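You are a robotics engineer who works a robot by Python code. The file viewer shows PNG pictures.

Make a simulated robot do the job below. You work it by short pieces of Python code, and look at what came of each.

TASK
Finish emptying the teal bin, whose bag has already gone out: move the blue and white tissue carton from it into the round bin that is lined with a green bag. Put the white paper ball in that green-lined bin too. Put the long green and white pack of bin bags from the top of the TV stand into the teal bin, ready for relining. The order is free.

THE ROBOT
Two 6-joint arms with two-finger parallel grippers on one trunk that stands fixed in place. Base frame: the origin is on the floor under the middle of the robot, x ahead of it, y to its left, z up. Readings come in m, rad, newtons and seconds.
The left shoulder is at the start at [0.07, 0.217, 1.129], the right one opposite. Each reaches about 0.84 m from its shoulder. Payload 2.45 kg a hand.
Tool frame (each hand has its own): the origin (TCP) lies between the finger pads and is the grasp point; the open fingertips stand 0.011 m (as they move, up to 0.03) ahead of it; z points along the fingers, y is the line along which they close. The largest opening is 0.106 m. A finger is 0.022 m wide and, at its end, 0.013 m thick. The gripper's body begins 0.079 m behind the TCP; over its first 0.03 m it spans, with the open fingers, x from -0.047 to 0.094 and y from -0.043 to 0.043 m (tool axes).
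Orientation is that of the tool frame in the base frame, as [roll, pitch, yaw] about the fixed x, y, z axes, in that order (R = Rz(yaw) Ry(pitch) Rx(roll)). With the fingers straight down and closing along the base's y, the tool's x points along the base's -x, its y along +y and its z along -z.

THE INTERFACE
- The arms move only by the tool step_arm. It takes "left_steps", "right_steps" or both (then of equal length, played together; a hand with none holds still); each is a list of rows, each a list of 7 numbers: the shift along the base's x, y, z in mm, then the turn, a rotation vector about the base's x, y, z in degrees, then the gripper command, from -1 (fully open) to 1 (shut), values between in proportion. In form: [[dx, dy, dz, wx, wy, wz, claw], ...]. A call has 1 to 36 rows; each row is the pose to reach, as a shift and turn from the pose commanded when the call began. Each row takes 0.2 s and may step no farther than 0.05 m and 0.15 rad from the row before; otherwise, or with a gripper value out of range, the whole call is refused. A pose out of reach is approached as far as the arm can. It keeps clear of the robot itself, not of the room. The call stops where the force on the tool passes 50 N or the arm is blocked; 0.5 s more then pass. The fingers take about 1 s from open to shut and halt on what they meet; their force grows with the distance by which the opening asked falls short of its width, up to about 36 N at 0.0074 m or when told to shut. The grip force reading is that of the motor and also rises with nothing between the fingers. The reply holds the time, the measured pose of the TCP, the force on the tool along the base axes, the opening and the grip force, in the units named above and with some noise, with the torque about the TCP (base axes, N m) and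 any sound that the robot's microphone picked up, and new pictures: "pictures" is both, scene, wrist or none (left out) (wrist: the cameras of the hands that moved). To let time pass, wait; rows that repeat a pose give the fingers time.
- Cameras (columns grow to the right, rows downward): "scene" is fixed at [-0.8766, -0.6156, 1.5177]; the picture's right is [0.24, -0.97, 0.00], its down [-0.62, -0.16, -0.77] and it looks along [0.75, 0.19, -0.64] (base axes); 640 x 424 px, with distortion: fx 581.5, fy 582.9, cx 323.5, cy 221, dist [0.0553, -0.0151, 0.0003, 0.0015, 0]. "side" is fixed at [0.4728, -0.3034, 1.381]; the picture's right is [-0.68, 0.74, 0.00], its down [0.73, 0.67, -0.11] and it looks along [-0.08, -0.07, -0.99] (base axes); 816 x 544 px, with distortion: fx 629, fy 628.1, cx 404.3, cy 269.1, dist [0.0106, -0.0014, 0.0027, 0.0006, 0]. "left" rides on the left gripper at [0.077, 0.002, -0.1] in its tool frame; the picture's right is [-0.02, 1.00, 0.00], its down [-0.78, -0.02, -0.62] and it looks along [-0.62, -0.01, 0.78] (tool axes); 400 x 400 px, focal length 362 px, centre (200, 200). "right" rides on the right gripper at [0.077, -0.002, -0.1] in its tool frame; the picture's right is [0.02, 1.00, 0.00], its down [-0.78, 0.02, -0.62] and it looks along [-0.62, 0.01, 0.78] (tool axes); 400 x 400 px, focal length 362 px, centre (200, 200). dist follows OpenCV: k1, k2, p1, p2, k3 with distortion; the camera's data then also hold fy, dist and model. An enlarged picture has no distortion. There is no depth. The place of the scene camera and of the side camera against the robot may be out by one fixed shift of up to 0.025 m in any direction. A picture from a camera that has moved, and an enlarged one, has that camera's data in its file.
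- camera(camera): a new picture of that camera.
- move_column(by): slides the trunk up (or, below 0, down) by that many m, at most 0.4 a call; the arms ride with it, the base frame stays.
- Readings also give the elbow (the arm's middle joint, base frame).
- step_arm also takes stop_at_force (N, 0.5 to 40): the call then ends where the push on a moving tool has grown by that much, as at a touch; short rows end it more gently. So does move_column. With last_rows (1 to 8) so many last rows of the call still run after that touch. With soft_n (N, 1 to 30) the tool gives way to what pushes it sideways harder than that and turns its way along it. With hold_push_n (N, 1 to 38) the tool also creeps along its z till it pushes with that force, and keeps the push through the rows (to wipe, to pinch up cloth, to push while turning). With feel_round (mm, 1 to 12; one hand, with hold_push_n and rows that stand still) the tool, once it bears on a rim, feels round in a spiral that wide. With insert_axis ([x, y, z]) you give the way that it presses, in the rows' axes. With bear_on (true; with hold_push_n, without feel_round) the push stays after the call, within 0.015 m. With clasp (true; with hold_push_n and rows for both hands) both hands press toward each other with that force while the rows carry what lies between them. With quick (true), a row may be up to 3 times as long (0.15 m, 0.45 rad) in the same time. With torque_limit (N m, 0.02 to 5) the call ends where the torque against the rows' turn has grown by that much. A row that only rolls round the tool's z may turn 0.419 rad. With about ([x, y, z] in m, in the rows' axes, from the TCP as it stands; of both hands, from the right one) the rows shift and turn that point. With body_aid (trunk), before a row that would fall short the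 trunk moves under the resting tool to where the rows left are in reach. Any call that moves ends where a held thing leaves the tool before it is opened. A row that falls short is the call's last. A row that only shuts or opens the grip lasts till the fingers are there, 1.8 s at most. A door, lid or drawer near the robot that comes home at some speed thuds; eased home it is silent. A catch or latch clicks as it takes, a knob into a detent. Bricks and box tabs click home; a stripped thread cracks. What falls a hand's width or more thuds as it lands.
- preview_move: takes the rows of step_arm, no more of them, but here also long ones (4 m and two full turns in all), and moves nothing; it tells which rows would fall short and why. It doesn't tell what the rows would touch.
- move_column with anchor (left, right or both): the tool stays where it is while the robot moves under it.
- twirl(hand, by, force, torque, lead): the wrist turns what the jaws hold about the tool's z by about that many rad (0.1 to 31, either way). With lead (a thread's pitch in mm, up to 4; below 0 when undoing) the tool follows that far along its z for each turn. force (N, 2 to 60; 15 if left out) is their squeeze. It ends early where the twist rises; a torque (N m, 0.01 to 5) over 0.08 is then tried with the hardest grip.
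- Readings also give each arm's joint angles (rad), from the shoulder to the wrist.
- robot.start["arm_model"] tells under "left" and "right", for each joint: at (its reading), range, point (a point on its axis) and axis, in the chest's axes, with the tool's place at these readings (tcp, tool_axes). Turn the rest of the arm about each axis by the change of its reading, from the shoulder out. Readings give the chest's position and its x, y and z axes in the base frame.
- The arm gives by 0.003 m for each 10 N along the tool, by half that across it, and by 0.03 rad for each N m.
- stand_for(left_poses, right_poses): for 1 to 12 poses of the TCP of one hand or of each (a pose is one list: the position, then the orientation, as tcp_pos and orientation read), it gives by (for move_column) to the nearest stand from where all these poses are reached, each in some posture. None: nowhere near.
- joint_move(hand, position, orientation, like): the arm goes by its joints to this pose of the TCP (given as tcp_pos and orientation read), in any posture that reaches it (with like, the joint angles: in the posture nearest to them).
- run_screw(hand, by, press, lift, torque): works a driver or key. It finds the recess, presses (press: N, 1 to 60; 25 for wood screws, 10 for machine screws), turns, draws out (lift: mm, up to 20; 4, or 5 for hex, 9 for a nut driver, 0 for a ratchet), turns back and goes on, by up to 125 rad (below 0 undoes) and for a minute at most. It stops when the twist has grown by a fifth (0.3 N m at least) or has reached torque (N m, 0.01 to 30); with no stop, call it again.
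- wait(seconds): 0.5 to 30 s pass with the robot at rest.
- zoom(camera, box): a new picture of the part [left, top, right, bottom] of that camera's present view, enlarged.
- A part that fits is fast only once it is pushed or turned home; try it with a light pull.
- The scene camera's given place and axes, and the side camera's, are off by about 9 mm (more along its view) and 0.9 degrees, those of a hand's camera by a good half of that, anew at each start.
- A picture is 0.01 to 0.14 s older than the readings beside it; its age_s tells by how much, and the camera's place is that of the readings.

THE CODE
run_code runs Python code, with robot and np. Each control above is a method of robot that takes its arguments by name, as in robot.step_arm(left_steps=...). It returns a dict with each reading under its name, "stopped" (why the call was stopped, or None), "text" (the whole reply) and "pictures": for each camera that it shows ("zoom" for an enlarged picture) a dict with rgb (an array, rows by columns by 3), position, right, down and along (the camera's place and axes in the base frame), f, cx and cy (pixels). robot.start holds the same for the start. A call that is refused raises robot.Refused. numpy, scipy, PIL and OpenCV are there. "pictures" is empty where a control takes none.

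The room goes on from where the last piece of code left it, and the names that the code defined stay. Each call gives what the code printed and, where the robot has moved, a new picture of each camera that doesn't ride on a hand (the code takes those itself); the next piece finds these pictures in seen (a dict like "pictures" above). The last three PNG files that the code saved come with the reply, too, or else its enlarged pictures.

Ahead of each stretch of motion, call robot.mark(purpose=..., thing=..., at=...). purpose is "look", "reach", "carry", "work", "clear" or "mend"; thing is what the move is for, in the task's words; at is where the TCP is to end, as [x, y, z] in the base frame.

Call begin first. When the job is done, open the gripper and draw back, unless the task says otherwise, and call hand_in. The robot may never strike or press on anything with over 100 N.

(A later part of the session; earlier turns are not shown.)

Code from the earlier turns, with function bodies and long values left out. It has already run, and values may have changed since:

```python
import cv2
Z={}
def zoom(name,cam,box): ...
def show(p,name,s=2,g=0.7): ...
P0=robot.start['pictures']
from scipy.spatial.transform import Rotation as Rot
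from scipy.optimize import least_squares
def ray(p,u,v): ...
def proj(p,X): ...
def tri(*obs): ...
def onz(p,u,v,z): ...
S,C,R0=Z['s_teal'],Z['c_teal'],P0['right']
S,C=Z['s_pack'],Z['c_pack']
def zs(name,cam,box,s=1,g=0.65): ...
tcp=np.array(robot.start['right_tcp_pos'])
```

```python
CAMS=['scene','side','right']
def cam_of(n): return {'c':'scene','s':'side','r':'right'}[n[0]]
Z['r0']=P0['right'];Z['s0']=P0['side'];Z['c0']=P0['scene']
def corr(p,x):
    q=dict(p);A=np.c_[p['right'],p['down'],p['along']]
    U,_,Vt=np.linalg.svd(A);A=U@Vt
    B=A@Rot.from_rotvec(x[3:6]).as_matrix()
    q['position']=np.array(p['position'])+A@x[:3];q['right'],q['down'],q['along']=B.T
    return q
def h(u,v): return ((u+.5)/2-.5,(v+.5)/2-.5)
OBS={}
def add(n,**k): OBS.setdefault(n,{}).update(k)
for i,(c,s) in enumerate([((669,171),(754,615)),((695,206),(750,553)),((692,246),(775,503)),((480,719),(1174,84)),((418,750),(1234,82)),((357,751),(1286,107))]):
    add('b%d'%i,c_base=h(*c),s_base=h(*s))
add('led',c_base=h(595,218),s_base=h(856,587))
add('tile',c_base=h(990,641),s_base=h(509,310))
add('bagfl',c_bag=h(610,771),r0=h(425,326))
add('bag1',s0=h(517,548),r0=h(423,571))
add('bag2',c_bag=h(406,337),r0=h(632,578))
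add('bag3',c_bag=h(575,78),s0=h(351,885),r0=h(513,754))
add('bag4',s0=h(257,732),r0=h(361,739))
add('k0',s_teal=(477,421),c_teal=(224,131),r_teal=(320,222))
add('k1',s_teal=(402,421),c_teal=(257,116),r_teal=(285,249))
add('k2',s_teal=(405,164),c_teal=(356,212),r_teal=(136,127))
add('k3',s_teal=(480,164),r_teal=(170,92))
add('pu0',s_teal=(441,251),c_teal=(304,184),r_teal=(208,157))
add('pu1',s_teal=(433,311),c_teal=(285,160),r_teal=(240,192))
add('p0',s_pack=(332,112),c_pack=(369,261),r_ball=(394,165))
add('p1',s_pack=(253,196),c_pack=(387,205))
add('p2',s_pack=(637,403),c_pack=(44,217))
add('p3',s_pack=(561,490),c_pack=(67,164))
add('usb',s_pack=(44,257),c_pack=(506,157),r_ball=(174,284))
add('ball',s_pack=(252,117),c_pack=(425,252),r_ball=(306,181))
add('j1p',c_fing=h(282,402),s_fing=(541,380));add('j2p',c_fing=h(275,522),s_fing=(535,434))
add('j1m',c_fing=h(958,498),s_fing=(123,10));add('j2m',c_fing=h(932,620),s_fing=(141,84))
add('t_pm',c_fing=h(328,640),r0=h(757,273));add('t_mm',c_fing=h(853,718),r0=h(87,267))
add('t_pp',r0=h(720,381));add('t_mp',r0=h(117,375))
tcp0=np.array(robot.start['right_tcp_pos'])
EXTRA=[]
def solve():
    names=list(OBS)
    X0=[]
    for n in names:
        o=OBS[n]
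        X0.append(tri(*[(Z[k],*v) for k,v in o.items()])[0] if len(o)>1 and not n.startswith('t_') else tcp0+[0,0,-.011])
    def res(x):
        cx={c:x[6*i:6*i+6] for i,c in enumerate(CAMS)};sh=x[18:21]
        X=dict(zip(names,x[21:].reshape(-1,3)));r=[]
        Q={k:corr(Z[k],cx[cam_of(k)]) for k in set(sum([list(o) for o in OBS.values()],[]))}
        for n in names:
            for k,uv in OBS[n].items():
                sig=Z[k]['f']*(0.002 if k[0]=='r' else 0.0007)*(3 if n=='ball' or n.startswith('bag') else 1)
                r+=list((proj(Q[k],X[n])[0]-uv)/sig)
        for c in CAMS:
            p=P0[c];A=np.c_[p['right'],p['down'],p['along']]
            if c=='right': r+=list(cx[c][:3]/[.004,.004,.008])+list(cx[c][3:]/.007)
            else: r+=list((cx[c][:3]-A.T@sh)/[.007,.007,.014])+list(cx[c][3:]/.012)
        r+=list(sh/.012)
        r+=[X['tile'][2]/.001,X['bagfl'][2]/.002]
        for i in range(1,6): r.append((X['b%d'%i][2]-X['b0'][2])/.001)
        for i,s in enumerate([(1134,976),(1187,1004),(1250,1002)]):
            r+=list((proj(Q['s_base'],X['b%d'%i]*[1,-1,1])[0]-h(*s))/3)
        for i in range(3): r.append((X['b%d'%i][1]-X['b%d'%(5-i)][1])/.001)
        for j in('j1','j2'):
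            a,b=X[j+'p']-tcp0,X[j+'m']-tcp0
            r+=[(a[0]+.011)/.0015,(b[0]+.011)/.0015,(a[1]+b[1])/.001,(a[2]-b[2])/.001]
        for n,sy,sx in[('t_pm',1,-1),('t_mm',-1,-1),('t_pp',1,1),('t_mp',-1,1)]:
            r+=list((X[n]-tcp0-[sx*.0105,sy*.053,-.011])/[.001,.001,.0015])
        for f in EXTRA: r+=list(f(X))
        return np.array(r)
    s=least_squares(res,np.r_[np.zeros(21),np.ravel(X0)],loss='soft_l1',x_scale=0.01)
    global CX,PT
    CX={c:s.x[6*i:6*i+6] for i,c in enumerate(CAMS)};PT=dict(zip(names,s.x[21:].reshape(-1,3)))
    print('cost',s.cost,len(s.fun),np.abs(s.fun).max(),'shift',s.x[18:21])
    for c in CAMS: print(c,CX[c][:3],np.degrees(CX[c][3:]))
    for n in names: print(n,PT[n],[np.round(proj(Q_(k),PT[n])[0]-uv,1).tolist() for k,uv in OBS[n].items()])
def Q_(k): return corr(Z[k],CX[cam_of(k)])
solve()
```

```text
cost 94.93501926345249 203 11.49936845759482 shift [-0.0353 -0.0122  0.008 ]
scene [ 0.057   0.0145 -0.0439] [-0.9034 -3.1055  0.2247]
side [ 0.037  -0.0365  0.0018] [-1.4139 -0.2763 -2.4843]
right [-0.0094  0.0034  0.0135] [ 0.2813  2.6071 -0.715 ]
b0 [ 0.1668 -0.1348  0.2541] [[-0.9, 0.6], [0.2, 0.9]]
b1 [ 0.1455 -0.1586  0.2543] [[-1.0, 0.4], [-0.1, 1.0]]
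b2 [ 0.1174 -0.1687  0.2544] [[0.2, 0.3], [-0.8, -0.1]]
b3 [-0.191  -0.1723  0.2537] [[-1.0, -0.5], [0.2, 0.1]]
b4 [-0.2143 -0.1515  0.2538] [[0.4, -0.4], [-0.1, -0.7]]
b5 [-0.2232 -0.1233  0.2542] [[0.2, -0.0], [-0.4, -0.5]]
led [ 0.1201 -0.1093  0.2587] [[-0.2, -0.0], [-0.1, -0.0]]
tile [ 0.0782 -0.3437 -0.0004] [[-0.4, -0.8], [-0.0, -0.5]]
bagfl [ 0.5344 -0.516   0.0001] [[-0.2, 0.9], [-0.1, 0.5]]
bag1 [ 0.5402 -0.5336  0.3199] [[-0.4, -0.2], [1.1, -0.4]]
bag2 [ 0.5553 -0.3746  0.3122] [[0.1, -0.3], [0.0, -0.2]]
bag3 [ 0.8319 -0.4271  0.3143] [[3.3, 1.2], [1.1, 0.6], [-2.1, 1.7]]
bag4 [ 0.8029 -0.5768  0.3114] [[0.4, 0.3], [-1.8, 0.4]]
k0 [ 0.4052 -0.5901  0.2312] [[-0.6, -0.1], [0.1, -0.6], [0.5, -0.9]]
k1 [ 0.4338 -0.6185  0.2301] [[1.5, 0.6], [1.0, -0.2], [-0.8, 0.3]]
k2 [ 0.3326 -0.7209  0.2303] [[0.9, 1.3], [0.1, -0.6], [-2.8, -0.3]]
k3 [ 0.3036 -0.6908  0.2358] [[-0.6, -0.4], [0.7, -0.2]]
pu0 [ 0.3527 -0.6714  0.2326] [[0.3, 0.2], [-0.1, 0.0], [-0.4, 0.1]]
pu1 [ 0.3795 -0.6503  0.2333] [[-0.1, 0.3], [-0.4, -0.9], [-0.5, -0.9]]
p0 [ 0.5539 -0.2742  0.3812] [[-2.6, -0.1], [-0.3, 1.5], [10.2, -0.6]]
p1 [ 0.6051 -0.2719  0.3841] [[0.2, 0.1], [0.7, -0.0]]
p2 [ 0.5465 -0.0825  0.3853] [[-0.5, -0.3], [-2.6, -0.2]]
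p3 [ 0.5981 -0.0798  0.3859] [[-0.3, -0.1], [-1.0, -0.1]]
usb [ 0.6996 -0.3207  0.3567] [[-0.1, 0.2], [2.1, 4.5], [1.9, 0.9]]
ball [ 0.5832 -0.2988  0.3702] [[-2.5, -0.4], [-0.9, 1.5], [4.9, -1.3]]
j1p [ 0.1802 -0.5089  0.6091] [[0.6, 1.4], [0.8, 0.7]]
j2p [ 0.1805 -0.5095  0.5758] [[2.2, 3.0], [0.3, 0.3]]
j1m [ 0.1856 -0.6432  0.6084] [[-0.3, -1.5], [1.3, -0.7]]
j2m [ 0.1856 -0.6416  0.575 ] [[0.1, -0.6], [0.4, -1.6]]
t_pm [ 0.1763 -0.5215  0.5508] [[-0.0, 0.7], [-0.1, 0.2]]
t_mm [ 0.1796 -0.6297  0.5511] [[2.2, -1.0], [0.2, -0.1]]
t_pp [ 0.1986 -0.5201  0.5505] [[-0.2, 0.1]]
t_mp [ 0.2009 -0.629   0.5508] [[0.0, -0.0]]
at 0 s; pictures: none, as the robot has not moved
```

```python
def solve(mirror=True,verbose=True):
    names=list(OBS)
    X0=[]
    for n in names:
        o=OBS[n]
        X0.append(tri(*[(Z[k],*v) for k,v in o.items()])[0] if len(o)>1 and not n.startswith('t_') else tcp0+[0,0,-.011])
    def res(x,lab=False):
        cx={c:x[6*i:6*i+6] for i,c in enumerate(CAMS)};sh=x[18:21]
        X=dict(zip(names,x[21:].reshape(-1,3)));r=[];L=[]
        def A_(l,v):
            v=np.atleast_1d(v);r.extend(v);L.extend([l]*len(v))
        Q={k:corr(Z[k],cx[cam_of(k)]) for k in set(sum([list(o) for o in OBS.values()],[]))}
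        for n in names:
            for k,uv in OBS[n].items():
                sig=Z[k]['f']*(0.002 if k[0]=='r' else 0.0007)*(3 if n=='ball' or n.startswith('bag') else 1)
                A_(n+k,(proj(Q[k],X[n])[0]-uv)/sig)
        for c in CAMS:
            p=P0[c];A=np.c_[p['right'],p['down'],p['along']]
            if c=='right': A_('pr'+c,np.r_[cx[c][:3]/[.004,.004,.008],cx[c][3:]/.007])
            else: A_('pr'+c,np.r_[(cx[c][:3]-A.T@sh)/[.007,.007,.014],cx[c][3:]/.012])
        A_('sh',sh/.012)
        A_('floor',[X['tile'][2]/.001,X['bagfl'][2]/.003])
        for i in range(1,6): A_('bz',(X['b%d'%i][2]-X['b0'][2])/.001)
        if mirror:
          for i,s in enumerate([(1134,976),(1187,1004),(1250,1002)]):
            A_('mir',(proj(Q['s_base'],X['b%d'%i]*[1,-1,1])[0]-h(*s))/3)
        for j in('j1','j2'):
            a,b=X[j+'p']-tcp0,X[j+'m']-tcp0
            A_(j,[(a[0]+.011)/.002,(b[0]+.011)/.002,(a[1]+b[1])/.001,(a[2]-b[2])/.001])
        for n,sy,sx in[('t_pm',1,-1),('t_mm',-1,-1),('t_pp',1,1),('t_mp',-1,1)]:
            A_(n,(X[n]-tcp0-[sx*.0105,sy*.053,-.011])/[.001,.001,.0015])
        for f in EXTRA: A_('ex',f(X))
        return (np.array(r),L) if lab else np.array(r)
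    s=least_squares(res,np.r_[np.zeros(21),np.ravel(X0)],x_scale=0.01)
    global CX,PT
    CX={c:s.x[6*i:6*i+6] for i,c in enumerate(CAMS)};PT=dict(zip(names,s.x[21:].reshape(-1,3)))
    print('cost',s.cost,len(s.fun),'shift',s.x[18:21])
    r,L=res(s.x,True);print([(l,round(float(v),1)) for v,l in zip(r,L) if abs(v)>1.8])
    for c in CAMS: print(c,CX[c][:3],np.degrees(CX[c][3:]))
    if verbose:
        for n in names: print(n,PT[n])
solve(True,False);solve(False)
```

```text
cost 123.67075204963396 200 shift [-0.0304 -0.0131  0.0092]
[('p0s_pack', -2.1), ('p0r_ball', 2.6), ('prscene', 2.7), ('prscene', -2.6), ('prside', 3.0), ('prside', -1.9), ('prright', 3.6), ('sh', -2.5), ('mir', 3.0), ('mir', 4.6), ('mir', -2.7), ('mir', 2.4), ('mir', -7.1), ('j1', 2.3), ('j2', 2.4), ('t_pm', -1.9), ('t_pp', 2.0)]
scene [ 0.0245  0.0097 -0.041 ] [-0.9726 -1.8046  0.833 ]
side [ 0.0318 -0.0341  0.0013] [-1.2999 -0.4044 -1.1209]
right [-0.007   0.004   0.0133] [ 0.2655  1.4401 -0.0587]
cost 45.80253522350707 194 shift [-0.0256  0.0032  0.0038]
[('p0r_ball', 2.1), ('prscene', -1.8), ('sh', -2.1), ('j1', 2.0), ('j2', 2.2)]
scene [-0.0067  0.0037 -0.0134] [-1.2599 -0.4011  0.9801]
side [ 0.032  -0.0271  0.019 ] [-0.5909 -0.8947  0.154 ]
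right [-0.0039  0.0039  0.0142] [ 0.4107 -0.0305  0.3144]
b0 [ 0.1863 -0.1487  0.2489]
b1 [ 0.164  -0.171   0.2493]
b2 [ 0.136  -0.1784  0.2492]
b3 [-0.1677 -0.1694  0.2487]
b4 [-0.1896 -0.147   0.2484]
b5 [-0.197  -0.1188  0.2485]
led [ 0.1415 -0.1205  0.2523]
tile [ 0.0898 -0.3549 -0.0001]
bagfl [ 0.5354 -0.5445  0.0002]
bag1 [ 0.5365 -0.5553  0.3224]
bag2 [ 0.5543 -0.4003  0.3137]
bag3 [ 0.8288 -0.4634  0.3137]
bag4 [ 0.7931 -0.6093  0.3152]
k0 [ 0.4011 -0.6071  0.2355]
k1 [ 0.4282 -0.6364  0.2351]
k2 [ 0.324  -0.7326  0.2375]
k3 [ 0.2967 -0.7019  0.2425]
pu0 [ 0.3459 -0.6849  0.2387]
pu1 [ 0.3733 -0.6653  0.2389]
p0 [ 0.5617 -0.2997  0.3755]
p1 [ 0.6122 -0.2995  0.3792]
p2 [ 0.5628 -0.1104  0.3764]
p3 [ 0.6139 -0.1099  0.3768]
usb [ 0.7029 -0.3519  0.3539]
ball [ 0.5891 -0.325   0.3663]
j1p [ 0.1833 -0.5094  0.6074]
j2p [ 0.1837 -0.5103  0.575 ]
j1m [ 0.1826 -0.6423  0.6077]
j2m [ 0.1828 -0.6411  0.575 ]
t_pm [ 0.1785 -0.522   0.5506]
t_mm [ 0.1788 -0.6297  0.5507]
t_pp [ 0.2001 -0.5218  0.5507]
t_mp [ 0.2003 -0.6297  0.5505]
at 0 s; pictures: none, as the robot has not moved
```

```python
def fitcirc(obs,z0=0.3,fixz=None):
    def res(x):
        z=x[2] if fixz is None else fixz
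        return [np.linalg.norm(onz(Q_(k),*uv,z)[:2]-x[:2])-x[3] for k,l in obs.items() for uv in l]+([x[2]-fixz] if fixz is not None else [])
    k=list(obs)[0];c=np.mean([onz(Q_(k),*uv,z0) for uv in obs[k]],0)
    s=least_squares(res,[c[0],c[1],z0,.1]);return s.x,np.abs(s.fun).max()
teal_rim={'s_teal':[(405,29),(179,255),(629,255),(400,468),(250,92),(560,92),(240,400),(560,403)],
 'c_teal':[(181,108),(300,40),(443,150),(330,224),(240,201),(400,74)],
 'r_teal':[(150,51),(377,215),(240,348),(60,84),(300,84),(340,308),(120,325)]}
print('teal rim outer',fitcirc(teal_rim))
teal_bot={'s_teal':[(490,526),(560,512),(610,470),(640,410),(420,508)],'c_teal':[(285,410),(220,393),(180,350),(350,390)],'r0':[h(268,50),h(225,62),h(330,70)]}
print('teal bottom',fitcirc(teal_bot,0.0),fitcirc(teal_bot,0,0.005))
print('teal inner bottom',fitcirc({'s_teal':[(345,365),(362,300),(400,258),(540,232),(600,270)]},0,0.005))
green_rim={'s_green':[(410,44),(183,262),(620,262),(405,481),(250,108),(560,108),(252,415),(558,415)],
 'c_green':[(310,35),(175,125),(451,130),(312,229),(220,60),(400,58)],'r0':[h(680,470),h(560,425),h(507,300)]}
print('green rim outer',fitcirc(green_rim))
gb={'s_green':[(395,178),(268,290),(300,220),(470,203),(505,243),(285,362),(330,398)],'r0':[h(612,256),h(650,243),h(690,215),h(710,188)]}
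print('green inner bottom',fitcirc(gb,0.02))
print('green outer bottom',fitcirc({'c_base':[h(988,378),h(1045,416),h(1118,428),h(1190,415),h(1244,378)]},0,0))
for uv in [(495,275),(440,335),(510,318),(400,375),(380,403)]: print([onz(Q_('s_green'),*uv,z)[:2] for z in (0.1,.2)])
for n,o in {'dust handle top':[('c0',h(1003,135))],'pan':[('s0',h(412,497))]}.items(): pass
print('dustpan handle grip low end',tri((Q_('c0'),*h(988,212)),(Q_('s0'),*h(95,315))))
print('dustpan handle foot',onz(Q_('s0'),*h(412,497),0.12))
print('broom neck',tri((Q_('c0'),*h(1073,533)),(Q_('s0'),*h(252,317))))
zs('r_green','right',[230,10,400,240],2)
zs('c_pack2','scene',[285,160,365,200],2)
```

```text
teal rim outer (array([ 0.3624, -0.6814,  0.296 ,  0.1155]), np.float64(0.0036279531035712104))
teal bottom (array([ 0.3653, -0.682 ,  0.0076,  0.0997]), np.float64(0.0018141077908699343)) (array([ 0.3658, -0.682 ,  0.005 ,  0.099 ]), np.float64(0.0023236506228591636))
teal inner bottom (array([ 0.3633, -0.6872,  0.005 ,  0.096 ]), np.float64(0.000782606368870925))
green rim outer (array([ 0.3496, -0.3761,  0.2802,  0.1274]), np.float64(0.009121742639851466))
green inner bottom (array([ 0.3547, -0.3792,  0.0157,  0.0881]), np.float64(0.0032690793786273736))
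green outer bottom (array([ 0.3555, -0.3734,  0.    ,  0.1024]), np.float64(0.0005035558422056274))
[array([ 0.3024, -0.3345]), array([ 0.3125, -0.3317])]
[array([ 0.3571, -0.3347]), array([ 0.3629, -0.3319])]
[array([ 0.3171, -0.3077]), array([ 0.326 , -0.3071])]
[array([ 0.395 , -0.3365]), array([ 0.3977, -0.3335])]
[array([ 0.4178, -0.3338]), array([ 0.4187, -0.331 ])]
dustpan handle grip low end (array([ 0.5559, -0.7069,  0.726 ]), array([0.0019, 0.0019]))
dustpan handle foot [ 0.5908 -0.7181  0.12  ]
broom neck (array([ 0.5611, -0.937 ,  0.1715]), array([0.0034, 0.0034]))
at 0 s; pictures: r_green.png, c_pack2.png
```

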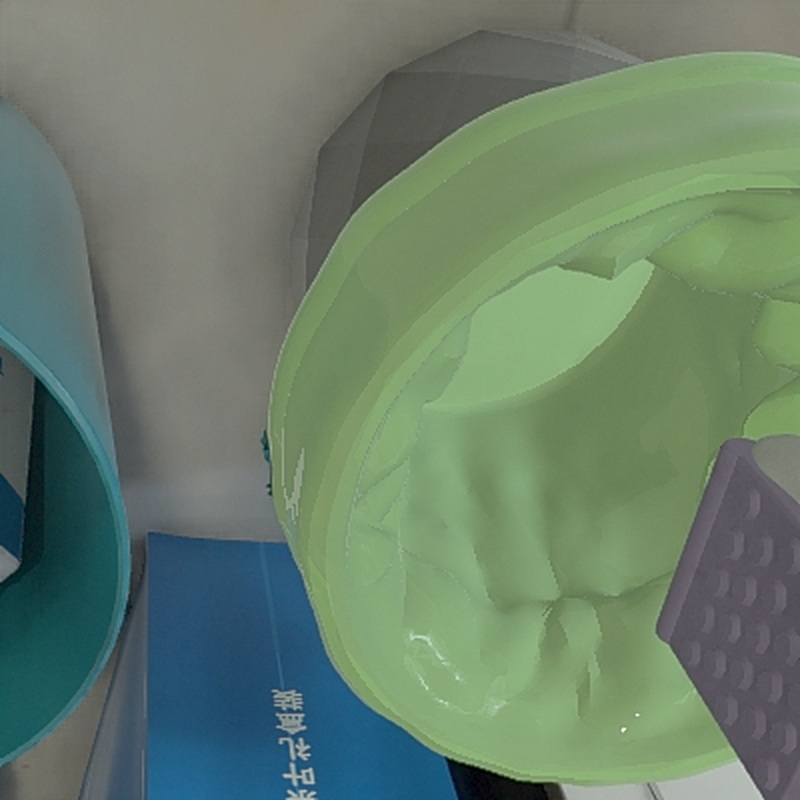

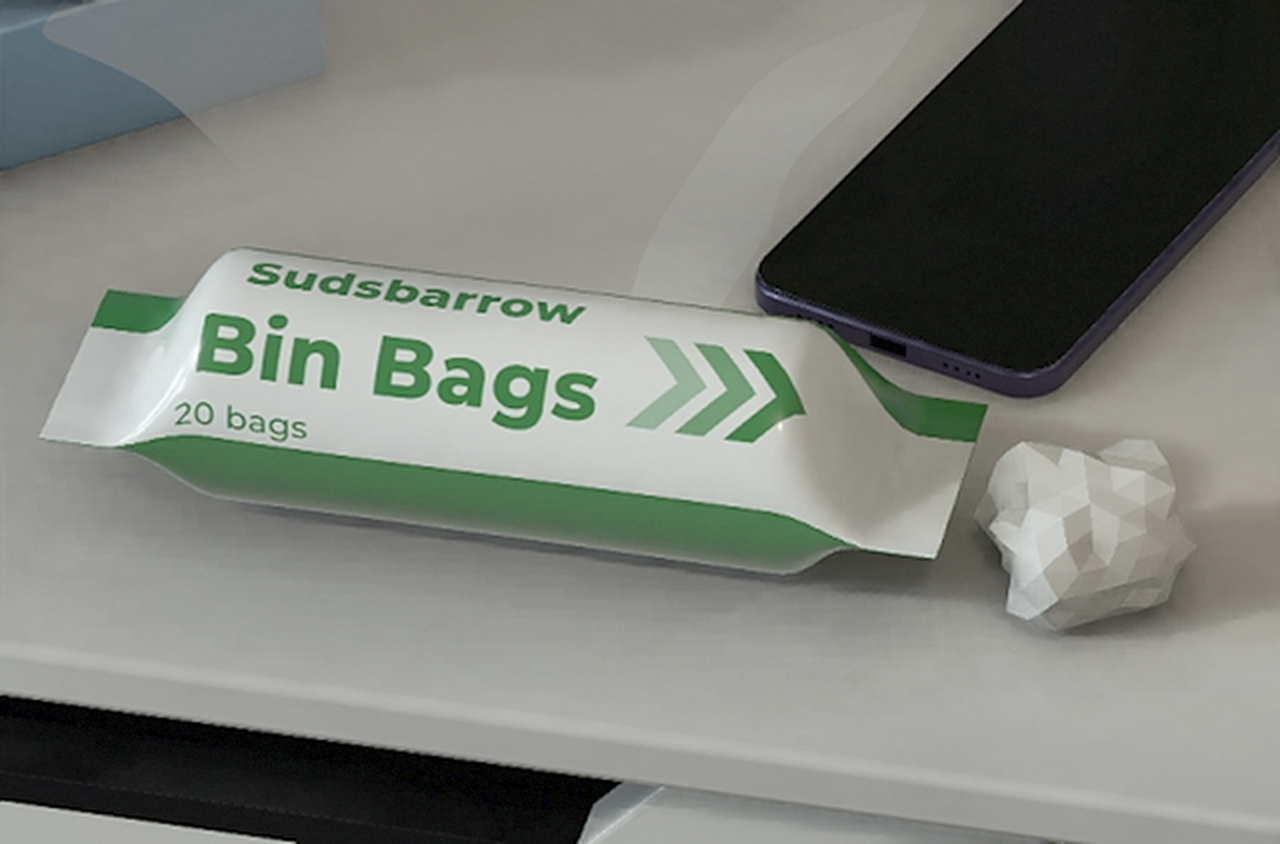

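```python
AM=robot.start['arm_model']['right']
at=np.array(AM['at']);PP=np.array(AM['point']);AX=np.array(AM['axis']);RG=np.array(AM['range'])
def fk(q,cz):
    R=np.eye(3);t=np.zeros(3);pts=[]
    for i in range(7):
        pts.append(R@PP[i]+t)
        if i==2: continue
        Ri=Rot.from_rotvec(AX[i]/np.linalg.norm(AX[i])*(q[i]-at[i])).as_matrix()
        t=R@(PP[i]-Ri@PP[i])+t;R=R@Ri
    c=np.array([0.0013,-0.0022,cz])
    return R@np.array(AM['tcp'])+t+c,R@np.array(AM['tool_axes']).T,np.array(pts)+c
IDX=[0,1,3,4,5,6]
def ik(p,R,cz,q0):
    def f(x):
        q=np.zeros(7);q[IDX]=x;a,B,_=fk(q,cz)
        return np.r_[a-p,0.2*Rot.from_matrix(B@R.T).as_rotvec()]
    s=least_squares(f,np.clip(np.array(q0)[IDX],RG[IDX,0]+1e-3,RG[IDX,1]-1e-3),bounds=(RG[IDX,0],RG[IDX,1]))
    q=np.zeros(7);q[IDX]=s.x;return q,np.linalg.norm(s.fun)
RD=np.diag([-1.,1,-1])
def Rz(d): return Rot.from_euler('z',d,degrees=True).as_matrix()
def Rx(d): return Rot.from_euler('x',d,degrees=True).as_matrix()
def Ry(d): return Rot.from_euler('y',d,degrees=True).as_matrix()
poses={'start':([0.19,-.576,.56],RD),'carton':([.3625,-.67,.225],Rz(42.5)@RD),'lift':([.3625,-.67,.55],Rz(42.5)@RD),'overgreen':([.353,-.38,.55],RD),'ingreen':([.353,-.38,.23],RD),
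'ball':([.589,-.325,.385],Rz(-90)@RD),'ballup':([.589,-.325,.46],Rz(-90)@RD),'ballrel':([.37,-.41,.12],RD),'pack':([.588,-.245,.385],Rx(45)@Rz(-90)@RD),'overteal':([.363,-.70,.46],Rz(-90)@RD),'inteal':([.363,-.70,.115],Rz(-90)@RD)}
for cz in (0.78,0.73,0.68,0.63,0.58):
    print('cz',cz);q=at
    for n,(p,R) in poses.items():
        q1,e=ik(np.array(p),R,cz,q);pts=fk(q1,cz)[2]
        if e<.002:q=q1
        d=pts[3]-pts[5]
        print('  %-9s'%n,np.round(q1,2),'err %.3f'%e,'elbow',np.round(pts[3],2),'slope %.0f'%np.degrees(np.arcsin(d[2]/np.linalg.norm(d))))
L0=P0['left']
print('top edge',onz(L0,0,119,.35),onz(L0,399,113,.35))
print('upper tier',[onz(L0,200,161,z) for z in(.4,.45,.5)])
print('low shelf',[onz(L0,250,33,z) for z in(0.03,.08,.12)])
print('edge by side',onz(Q_('s0'),*h(700,692),.35),onz(Q_('s0'),*h(1120,1083),.35))
print('upper corner',tri((L0,*h(355,335)),(Q_('c0'),*h(393,313))))
```

```text
cz 0.78
  start     [-0.16  1.57  0.    1.08  1.7  -1.95 -0.49] err 0.147 elbow [ 0.1  -0.51  0.78] slope 7
  carton    [ 0.56  0.79  0.    0.19  0.75 -1.03 -1.66] err 0.010 elbow [ 0.21 -0.43  0.62] slope 33
  lift      [-0.05  1.57  0.    1.13  1.6  -1.57 -1.18] err 0.012 elbow [ 0.1  -0.51  0.78] slope 2
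  overgreen [-0.05  1.57  0.    2.15  1.55 -1.62  0.58] err 0.024 elbow [ 0.1  -0.51  0.78] slope 2
  ingreen   [-0.24  0.56  0.    1.64  0.55 -1.39  0.04] err 0.000 elbow [ 0.04 -0.38  0.53] slope 15
  ball      [ 0.65  0.23  0.    1.1   0.19 -1.76  1.47] err 0.000 elbow [ 0.27 -0.29  0.57] slope -6
  ballup    [ 0.71  0.25  0.    1.23  0.21 -1.96  1.48] err 0.000 elbow [ 0.28 -0.29  0.58] slope -17
  ballrel   [ 0.02  0.4   0.    1.02  0.46 -1.1  -0.23] err 0.000 elbow [ 0.11 -0.33  0.51] slope 32
  pack      [ 0.73  0.33  0.    0.73  1.01 -1.69  1.34] err 0.000 elbow [ 0.28 -0.31  0.59] slope 9
  overteal  [ 0.09  1.3   0.    0.99  1.3  -1.51  1.01] err 0.000 elbow [ 0.11 -0.5   0.71] slope 5
  inteal    [ 0.4   0.7   0.    0.19  0.82 -0.7   0.66] err 0.079 elbow [ 0.19 -0.41  0.58] slope 41
cz 0.73
  start     [-0.09  1.66  0.    1.06  1.74 -2.01 -0.5 ] err 0.150 elbow [ 0.1  -0.51  0.75] slope 1
  carton    [ 0.34  0.88  0.    0.57  0.88 -1.24 -1.5 ] err 0.000 elbow [ 0.16 -0.45  0.56] slope 22
  lift      [ 0.12  1.57  0.    1.13  1.53 -1.72 -1.18] err 0.011 elbow [ 0.1  -0.51  0.73] slope -6
  overgreen [ 0.12  1.57  0.    2.15  1.64 -1.75  0.58] err 0.023 elbow [ 0.1  -0.51  0.73] slope -6
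  ingreen   [-0.28  0.69  0.    1.8   0.67 -1.47  0.14] err 0.000 elbow [ 0.04 -0.41  0.5 ] slope 10
  ball      [ 0.69  0.24  0.    1.2   0.2  -1.89  1.48] err 0.000 elbow [ 0.28 -0.29  0.53] slope -13
  ballup    [ 0.77  0.27  0.    1.27  0.23 -2.01  1.49] err 0.015 elbow [ 0.29 -0.3   0.55] slope -22
  ballrel   [-0.08  0.48  0.    1.29  0.51 -1.24 -0.14] err 0.000 elbow [ 0.08 -0.36  0.47] slope 23
  pack      [ 0.71  0.36  0.    0.92  1.06 -1.78  1.48] err 0.000 elbow [ 0.27 -0.32  0.54] slope 0
  overteal  [ 0.01  1.45  0.    1.04  1.47 -1.52  1.04] err 0.000 elbow [ 0.1  -0.51  0.7 ] slope 3
  inteal    [ 0.46  0.75  0.    0.19  0.81 -0.82  0.64] err 0.053 elbow [ 0.19 -0.42  0.55] slope 37
cz 0.68
  start     [-0.06  1.76  0.    1.06  1.8  -2.01 -0.5 ] err 0.152 elbow [ 0.1  -0.51  0.74] slope -4
  carton    [ 0.16  1.01  0.    0.84  1.04 -1.34 -1.36] err 0.000 elbow [ 0.12 -0.47  0.53] slope 16
  lift      [ 0.28  1.57  0.    1.15  1.46 -1.85 -1.18] err 0.005 elbow [ 0.1  -0.51  0.69] slope -14
  overgreen [ 0.28  1.57  0.    2.13  1.73 -1.87  0.58] err 0.017 elbow [ 0.1  -0.51  0.69] slope -14
  ingreen   [-0.31  0.88  0.    1.93  0.82 -1.5   0.28] err 0.000 elbow [ 0.04 -0.45  0.49] slope 8
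  ball      [ 0.74  0.26  0.    1.26  0.21 -2.01  1.49] err 0.002 elbow [ 0.29 -0.29  0.49] slope -20
  ballup    [ 0.81  0.3   0.    1.31  0.29 -2.01  1.5 ] err 0.040 elbow [ 0.3  -0.31  0.51] slope -27
  ballrel   [-0.15  0.58  0.    1.49  0.59 -1.35 -0.04] err 0.000 elbow [ 0.06 -0.38  0.43] slope 17
  pack      [ 0.72  0.38  0.    1.04  1.1  -1.87  1.6 ] err 0.000 elbow [ 0.28 -0.33  0.49] slope -8
  overteal  [-0.02  1.57  0.    1.05  1.58 -1.56  1.05] err 0.001 elbow [ 0.1  -0.51  0.68] slope 1
  inteal    [ 0.53  0.81  0.    0.19  0.78 -0.96  0.63] err 0.031 elbow [ 0.2  -0.43  0.52] slope 33
cz 0.63
  start     [ 0.03  1.86  0.    1.08  1.83 -2.01 -0.47] err 0.152 elbow [ 0.1  -0.5   0.72] slope -10
  carton    [ 0.03  1.16  0.    1.01  1.2  -1.38 -1.26] err 0.000 elbow [ 0.1  -0.49  0.51] slope 13
  lift      [ 0.52  1.51  0.    1.17  1.3  -2.01 -1.19] err 0.005 elbow [ 0.1  -0.51  0.63] slope -25
  overgreen [ 0.44  1.57  0.    2.11  1.81 -1.97  0.58] err 0.006 elbow [ 0.1  -0.51  0.64] slope -23
  ingreen   [-0.36  1.16  0.    2.04  1.05 -1.42  0.43] err 0.000 elbow [ 0.05 -0.49  0.51] slope 11
  ball      [ 0.79  0.28  0.    1.29  0.26 -2.01  1.49] err 0.028 elbow [ 0.29 -0.3   0.45] slope -25
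  ballup    [ 0.85  0.35  0.    1.37  0.38 -2.01  1.53] err 0.063 elbow [ 0.3  -0.32  0.47] slope -33
  ballrel   [-0.2   0.7   0.    1.66  0.69 -1.44  0.06] err 0.000 elbow [ 0.05 -0.41  0.4 ] slope 12
  pack      [ 0.77  0.4   0.    1.12  1.14 -1.94  1.7 ] err 0.000 elbow [ 0.28 -0.33  0.46] slope -15
  overteal  [ 0.3   1.48  0.    1.05  1.35 -1.78  1.04] err 0.000 elbow [ 0.11 -0.51  0.61] slope -11
  inteal    [ 0.62  0.86  0.    0.19  0.74 -1.1   0.62] err 0.012 elbow [ 0.21 -0.44  0.49] slope 28
cz 0.58
  start     [ 0.16  1.94  0.    1.14  1.84 -2.01 -0.42] err 0.148 elbow [ 0.08 -0.49  0.69] slope -18
  carton    [-0.12  1.34  0.    1.12  1.42 -1.37 -1.19] err 0.000 elbow [ 0.09 -0.51  0.51] slope 12
  lift      [-0.03  1.97  0.    1.02  1.93 -1.76 -1.26] err 0.000 elbow [ 0.1  -0.49  0.7 ] slope -13
  overgreen [ 0.36  1.99  0.    2.04  2.11 -1.71  0.43] err 0.000 elbow [ 0.05 -0.49  0.71] slope -11
  ingreen   [-0.44  1.57  0.    2.11  1.34 -1.22  0.58] err 0.007 elbow [ 0.1  -0.51  0.57] slope 22
  ball      [-0.62  2.57  0.    1.6   2.79 -0.74  1.43] err 0.069 elbow [ 0.24 -0.38  0.77] slope 32
  ballup    [-0.47  2.57  0.    1.58  2.78 -0.89  1.46] err 0.073 elbow [ 0.21 -0.38  0.79] slope 23
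  ballrel   [-0.24  0.86  0.    1.8   0.84 -1.48  0.17] err 0.000 elbow [ 0.05 -0.44  0.39] slope 9
  pack      [ 0.84  0.41  0.    1.17  1.18 -2.01  1.8 ] err 0.000 elbow [ 0.29 -0.34  0.42] slope -21
  overteal  [ 0.65  1.36  0.    1.02  1.04 -2.01  0.97] err 0.002 elbow [ 0.13 -0.51  0.55] slope -23
  inteal    [ 0.48  0.93  0.    0.46  0.84 -1.3   0.72] err 0.000 elbow [ 0.18 -0.46  0.44] slope 19
top edge [ 0.5327 -0.0241  0.35  ] [0.5357 0.4472 0.35  ]
upper tier [array([0.5652, 0.2125, 0.4   ]), array([0.5337, 0.2132, 0.45  ]), array([0.5022, 0.2138, 0.5   ])]
low shelf [array([0.5221, 0.3064, 0.03  ]), array([0.5099, 0.3002, 0.08  ]), array([0.5001, 0.2952, 0.12  ])]
edge by side [ 0.5183 -0.3588  0.35  ] [0.5182 0.0843 0.35  ]
upper corner (array([0.5449, 0.1906, 0.442 ]), array([0.0007, 0.0007]))
at 0 s; pictures: none, as the robot has not moved
```

```python
from scipy.interpolate import BSpline
ST=dict(robot.start)
def upd(r,quiet=False):
    for k,v in r.items():
        if k not in('pictures',): ST[k]=v
    if not quiet:
        print('stopped',r.get('stopped'),'| t',r.get('clock'))
        for k in ['right_tcp_pos','right_orientation','right_contact_force','right_moment','right_finger_gap','right_grip_force','right_joint angles','chest position','left_tcp_pos','left_contact_force']:
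            if k in r: print('  ',k,r[k])
        for l in r['text'].split('\n'):
            if not any(l.startswith(s) for s in('left_','right_','chest','clock','trunk')): print('  >',l)
    return r
def cur(): return np.array(ST['right_tcp_pos']),Rot.from_euler('xyz',ST['right_orientation']).as_matrix()
def claw(g): return float(np.clip(1-2*g/0.106,-1,1))
GAP=0.106
def path(ctrl,vmax=0.04,wmax=0.125,nmin=3):
    # ctrl: list of (pos,R,gap) control points of a clamped spline that begins at the present pose
    p0,R0_=cur()
    C=[np.r_[0,0,0,0,0,0,GAP]]+[np.r_[np.array(p)-p0,Rot.from_matrix(R@R0_.T).as_rotvec(),g] for p,R,g in ctrl]
    C=np.array(C);k=min(2,len(C)-1)
    t=np.r_[[0]*k,np.linspace(0,1,len(C)-k+1),[1]*k]
    D=BSpline(t,C,k)(np.linspace(0,1,800));d=np.diff(D,axis=0)
    s=np.r_[0,np.cumsum(np.maximum(np.linalg.norm(d[:,:3],axis=1)/vmax,np.linalg.norm(d[:,3:6],axis=1)/wmax)+1e-9)]
    n=nmin
    while True:
        w=np.minimum(1,np.minimum((np.arange(n)+1)/2.5,(n-np.arange(n))/3.5))
        if w.sum()>=s[-1]: break
        n+=1
    si=np.cumsum(w)/w.sum()*s[-1]
    W=np.array([np.interp(si,s,D[:,j]) for j in range(7)]).T
    return [[*map(float,np.round(w[:3]*1000,2)),*map(float,np.round(np.degrees(w[3:6]),3)),claw(w[6])] for w in W]
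def check(rows,every=2):
    p0,R0_=cur();q=np.array(ST['right_joint angles']);cz=ST['chest position'][2]
    for i,r in enumerate(rows):
        p=p0+np.array(r[:3])/1000;R=Rot.from_rotvec(np.radians(r[3:6])).as_matrix()@R0_
        q,e=ik(p,R,cz,q)
        if i%every==0 or i==len(rows)-1 or e>.001: print(i,np.round(p,3),np.round(q,2),'err %.3f'%e,'elb',np.round(fk(q,cz)[2][3],2))
    print(len(rows),robot.preview_move(right_steps=rows)['text'])
def go(rows,**k):
    global GAP
    r=robot.step_arm(right_steps=rows,**k);GAP=(1-rows[-1][6])*0.053
    return upd(r)
def snap(name,cam='right',s=2,g=0.65):
    p=robot.camera(camera=cam)['pictures'][cam];Z[name]=p;show(p,name,s,g);return p
RK=Rz(42.5)@RD
for z in (0.56,0.615):
    rows=path([([.3625,-.6695,z],RK,0.088)]);check(rows)
```

```text
0 [ 0.2   -0.581  0.562] [-0.76  1.14  0.    1.34  1.37 -0.74 -0.36] err 0.000 elb [ 0.01 -0.49  1.02]
2 [ 0.245 -0.606  0.561] [-0.45  1.02  0.    1.15  1.25 -0.94 -0.68] err 0.000 elb [ 0.03 -0.47  0.98]
4 [ 0.295 -0.633  0.561] [-0.08  0.89  0.    0.85  1.08 -1.08 -1.07] err 0.000 elb [ 0.08 -0.45  0.94]
6 [ 0.341 -0.658  0.56 ] [ 0.51  0.78  0.    0.19  0.8  -1.03 -1.59] err 0.003 elb [ 0.2  -0.43  0.96]
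7 [ 0.355 -0.666  0.56 ] [ 0.53  0.78  0.    0.19  0.77 -1.   -1.64] err 0.011 elb [ 0.2  -0.43  0.96]
8 [ 0.363 -0.67   0.56 ] [ 0.54  0.78  0.    0.19  0.76 -0.99 -1.66] err 0.016 elb [ 0.2  -0.43  0.96]
9 right hand would fall short: row 8, 9 (row 8: the arm is stretched; short by 0.016 m and 0.07 rad; the last pose is in reach with the trunk moved by -0.15 m; with body_aid the robot looks for a place from which the rows are in reach)
0 [ 0.2   -0.581  0.565] [-0.78  1.17  0.    1.36  1.39 -0.73 -0.35] err 0.000 elb [ 0.01 -0.49  1.03]
2 [ 0.245 -0.606  0.579] [-0.54  1.1   0.    1.22  1.33 -0.91 -0.63] err 0.000 elb [ 0.03 -0.48  1.  ]
4 [ 0.295 -0.633  0.594] [-0.22  1.01  0.    1.02  1.19 -1.1  -0.97] err 0.000 elb [ 0.06 -0.47  0.97]
6 [ 0.341 -0.658  0.608] [ 0.15  0.91  0.    0.73  0.99 -1.21 -1.33] err 0.000 elb [ 0.13 -0.45  0.95]
8 [ 0.363 -0.67   0.615] [ 0.39  0.86  0.    0.5   0.85 -1.22 -1.53] err 0.000 elb [ 0.17 -0.44  0.96]
9 every row is in reach
at 0 s; pictures: scene, side
```

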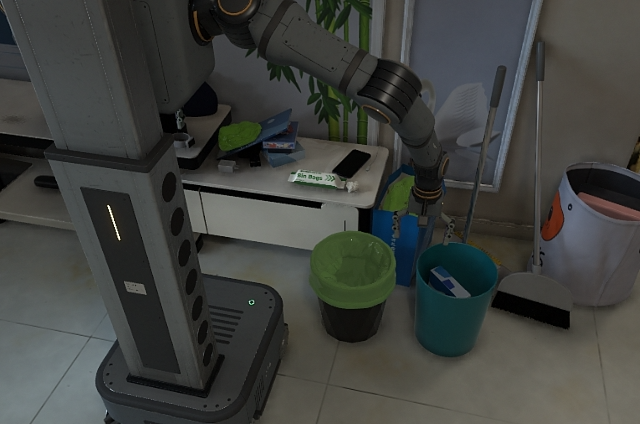

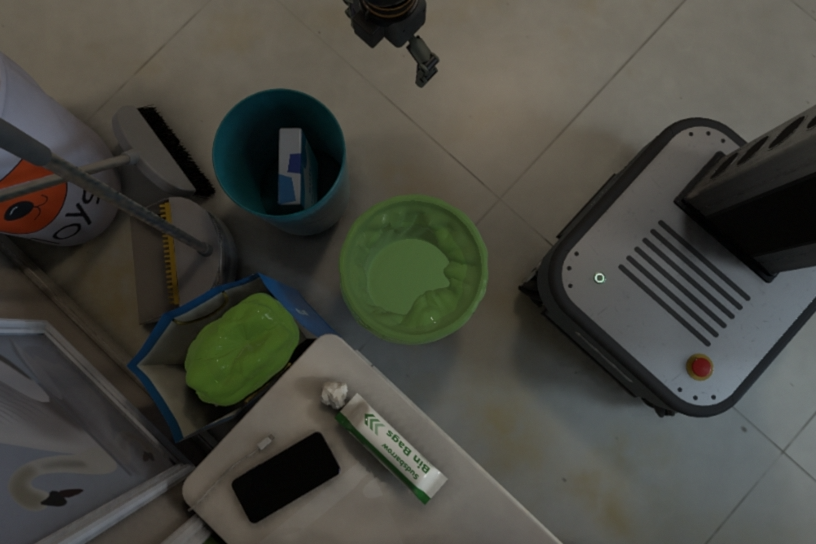

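```python
robot.mark(purpose='reach',thing='blue and white tissue carton',at=[0.3625,-0.6695,0.23])
rows=path([([.3625,-.6695,.605],RK,0.088)])
r=go(rows)
snap('r1')
if not r['stopped']:
    upd(robot.move_column(by=-0.26))
    snap('r2');zs('c_2','scene',[400,190,520,310],2)
```

```text
stopped None | t 2.8
   right_tcp_pos [0.3634, -0.6699, 0.6046]
   right_orientation [3.137, 0.006, -2.401]
   right_contact_force [0.3, -0.1, 0.7]
   right_moment [-0.02, -0.03, 0.01]
   right_finger_gap 0.089
   right_grip_force 0.3
   right_joint angles [0.443, 0.846, 0.0, 0.415, 0.826, -1.187, -1.576]
   chest position [0.002, -0.0017, 1.1289]
   left_tcp_pos [0.4224, 0.2162, 0.6467]
   left_contact_force [0.3, 0.1, -0.7]
  > right joints allow a turn about the tool's z of: [4.538, -1.396]
stopped None | t 6.5
   right_tcp_pos [0.3632, -0.6691, 0.3455]
   right_orientation [3.139, 0.006, -2.401]
   right_contact_force [-0.4, 1.1, 0.3]
   right_moment [-0.01, 0.02, -0.02]
   right_finger_gap 0.089
   right_grip_force 0.1
   right_joint angles [0.433, 0.85, 0.0, 0.431, 0.831, -1.194, -1.569]
   chest position [0.0027, -0.0016, 0.8678]
   left_tcp_pos [0.4213, 0.2165, 0.3879]
   left_contact_force [0.3, 0.5, -0.3]
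at 6 s; pictures: scene, side, r1.png, r2.png, c_2.png
```

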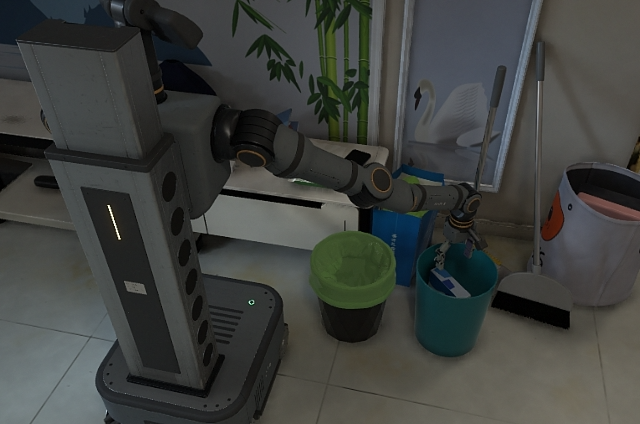

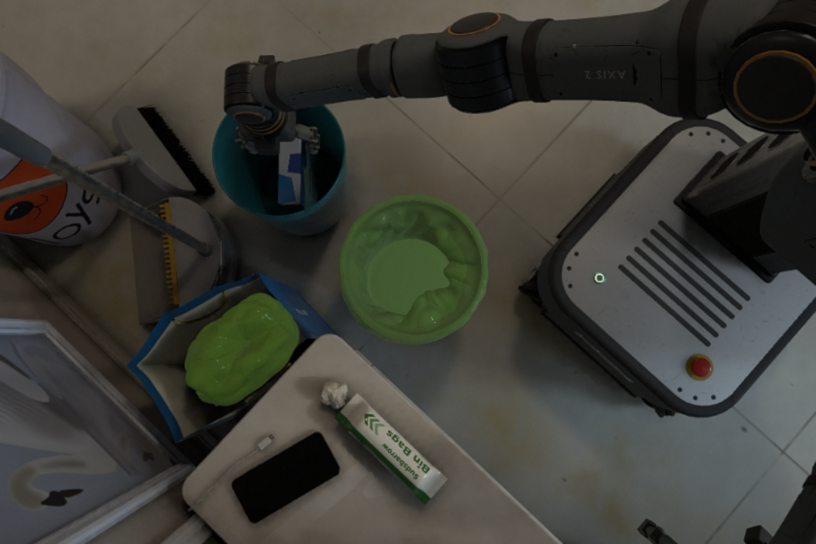

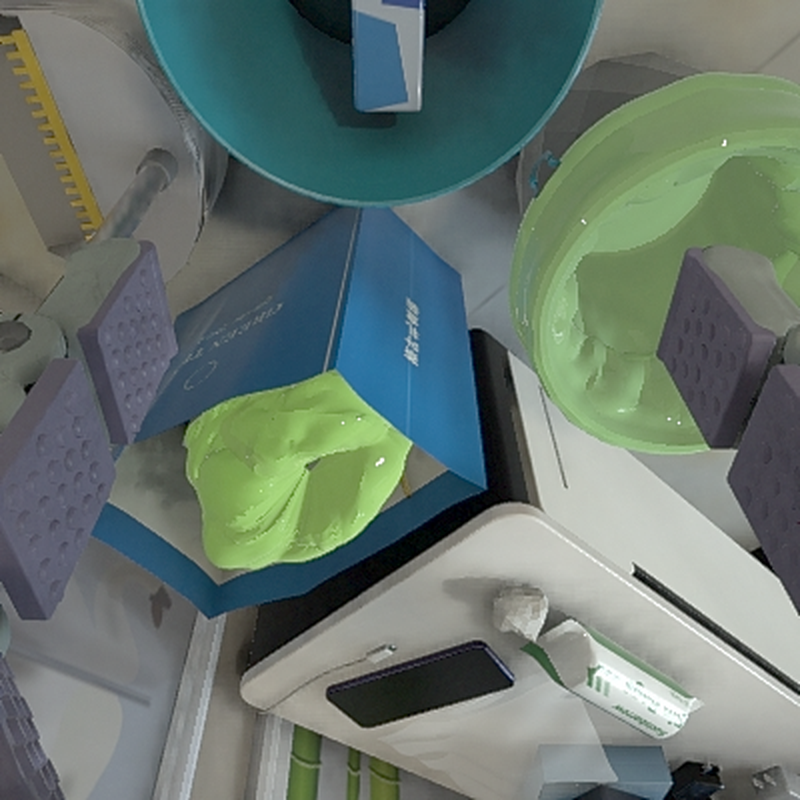

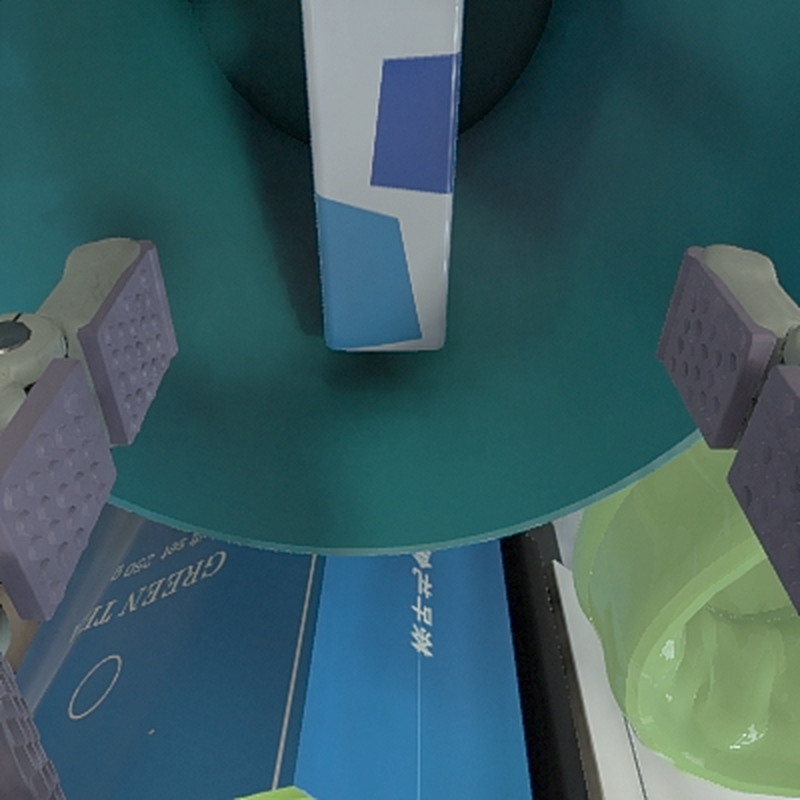

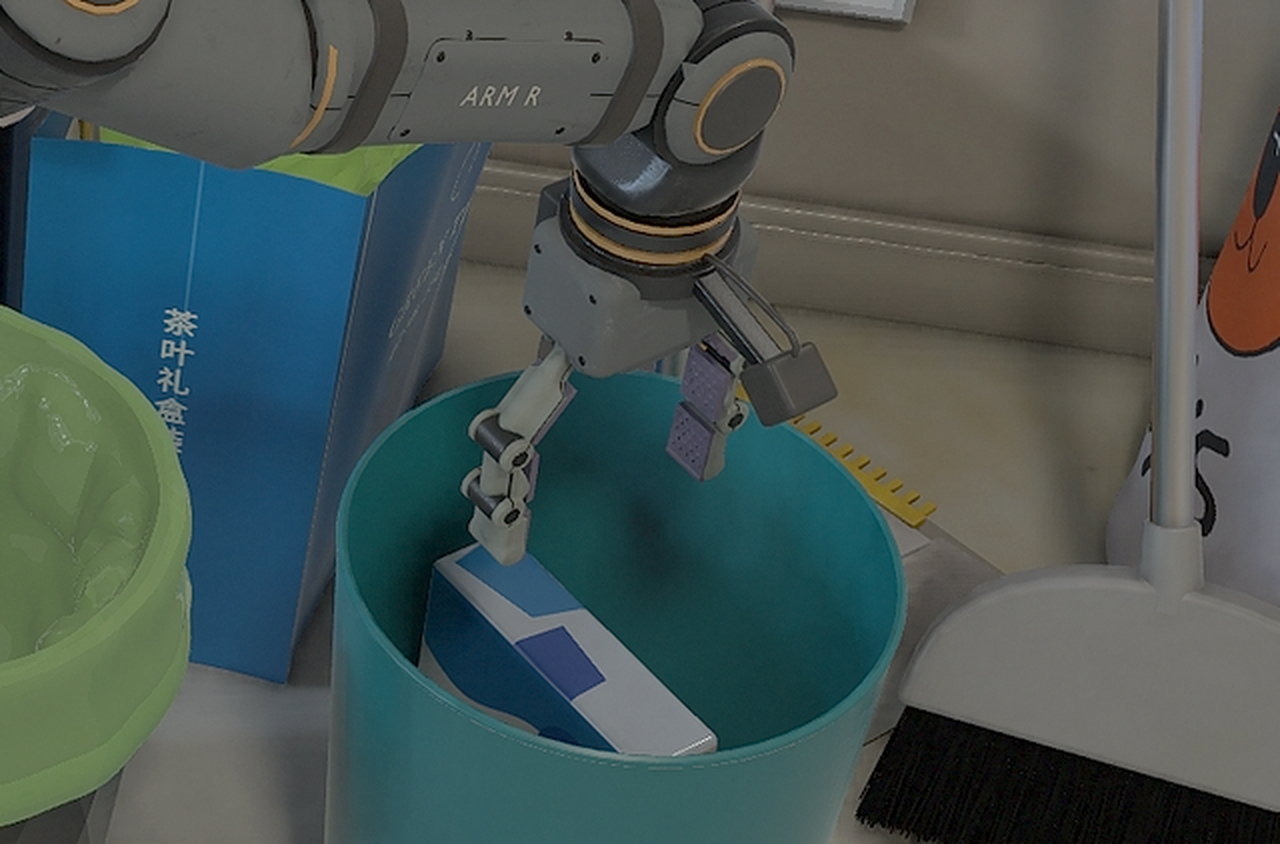

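```python
add('k0',r1=h(422,111),r2=h(444,350));add('k1',r1=h(355,112),r2=h(326,351))
add('pu0',r2=h(384,59));add('pu1',r2=h(371,185))
add('bag1',r1=h(335,371),r2=h(294,786));add('bag2',r1=h(487,488));add('bag3',r1=h(211,618))
add('ball',r1=h(520,611));add('usb',r1=h(394,648));add('p0',r1=h(570,620));add('p1',r1=h(521,647));add('p2',r1=h(704,704))
solve(False)
teal_rim['r1']=[h(380,208),h(250,172),h(165,75),h(520,150),h(590,50)];teal_rim['r2']=[h(380,556),h(200,533),h(560,518),h(670,453)]
print(fitcirc(teal_rim))
k=np.array([PT['k%d'%i] for i in range(4)]);print(k.mean(0),np.linalg.norm(k[0]-k[1]),np.linalg.norm(k[1]-k[2]));d=k[0]+k[1]-k[2]-k[3];print(np.degrees(np.arctan2(d[1],d[0])))
```

```text
cost 75.0789010452503 224 shift [-0.0323  0.0026 -0.    ]
[('tilec_base', -1.8), ('prside', 2.0), ('sh', -2.7), ('j1', 2.8), ('j1', 2.8), ('j2', 3.1), ('j2', 3.1), ('t_pm', -2.2), ('t_pm', 1.9), ('t_pp', 2.4)]
scene [-0.0034  0.0193 -0.0275] [-0.6223 -0.6379  0.689 ]
side [ 0.0377 -0.0256  0.0073] [-0.8719 -1.2286 -0.2461]
right [-0.0033  0.0027  0.0123] [-0.3686  0.1751  0.0516]
b0 [ 0.1885 -0.1431  0.2447]
b1 [ 0.1661 -0.166   0.2455]
b2 [ 0.1379 -0.1736  0.2454]
b3 [-0.1692 -0.1672  0.244 ]
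b4 [-0.1915 -0.1447  0.2436]
b5 [-0.1992 -0.1163  0.2438]
led [ 0.1431 -0.1153  0.2495]
tile [ 0.0943 -0.3526 -0.0012]
bagfl [ 0.5455 -0.5409  0.0002]
bag1 [ 0.5457 -0.5517  0.3219]
bag2 [ 0.5524 -0.3978  0.3224]
bag3 [ 0.8378 -0.4554  0.3199]
bag4 [ 0.8042 -0.6039  0.3206]
k0 [ 0.4095 -0.6052  0.2337]
k1 [ 0.4378 -0.6347  0.2338]
k2 [ 0.3319 -0.7329  0.2348]
k3 [ 0.3042 -0.7025  0.2383]
pu0 [ 0.3546 -0.6848  0.2356]
pu1 [ 0.382  -0.6645  0.2366]
p0 [ 0.5682 -0.293   0.3785]
p1 [ 0.6195 -0.2925  0.3798]
p2 [ 0.5686 -0.1017  0.3767]
p3 [ 0.6194 -0.1011  0.3798]
usb [ 0.7106 -0.3447  0.3591]
ball [ 0.5959 -0.3184  0.3694]
j1p [ 0.185  -0.5084  0.6067]
j2p [ 0.1856 -0.5094  0.574 ]
j1m [ 0.1851 -0.6431  0.607 ]
j2m [ 0.1855 -0.6419  0.574 ]
t_pm [ 0.1777 -0.5209  0.5517]
t_mm [ 0.1791 -0.6294  0.5509]
t_pp [ 0.1997 -0.5204  0.5517]
t_mp [ 0.2008 -0.6293  0.551 ]
(array([ 0.3709, -0.6813,  0.2931,  0.1176]), np.float64(0.0033240883184760817))
[ 0.3708 -0.6688  0.2351] 0.04086429310295947 0.14438284093765552
42.795313042004224
at 6 s; pictures: none, as the robot has not moved
```

```python
robot.mark(purpose='reach',thing='blue and white tissue carton',at=[0.370,-0.669,0.228])
r=upd(robot.move_column(by=-0.122))
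snap('r3')
if not r['stopped'] and np.linalg.norm(r['right_contact_force'])<4:
    d=(np.array([.370,-.669,.228])-cur()[0])*1000
    rows=[[*map(float,d*s),0,0,0,claw(g)] for s,g in[(.5,.074),(1,.058),(1,.035)]]
    go(rows);snap('r4')
```

```text
stopped None | t 8.6
   right_tcp_pos [0.3636, -0.6698, 0.2232]
   right_orientation [3.139, 0.006, -2.401]
   right_contact_force [0.4, 0.4, -0.3]
   right_moment [0.0, 0.0, -0.02]
   right_finger_gap 0.089
   right_grip_force 0.1
   right_joint angles [0.44, 0.848, 0.0, 0.421, 0.827, -1.19, -1.573]
   chest position [0.0023, -0.0007, 0.745]
   left_tcp_pos [0.4229, 0.2161, 0.2668]
   left_contact_force [-0.3, 0.1, -0.6]
stopped None | t 10.7
   right_tcp_pos [0.3699, -0.6673, 0.2289]
   right_orientation [3.141, -0.002, -2.401]
   right_contact_force [-0.3, -0.4, 2.6]
   right_moment [-0.05, -0.04, -0.01]
   right_finger_gap 0.0415
   right_grip_force 24.8
   right_joint angles [0.424, 0.848, 0.0, 0.469, 0.82, -1.208, -1.538]
   chest position [0.0022, -0.0006, 0.745]
   left_tcp_pos [0.4227, 0.2157, 0.2659]
   left_contact_force [-0.4, 0.5, 0.2]
  > right joints allow a turn about the tool's z of: [4.538, -1.396]
at 11 s; pictures: scene, side, r3.png, r4.png
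```

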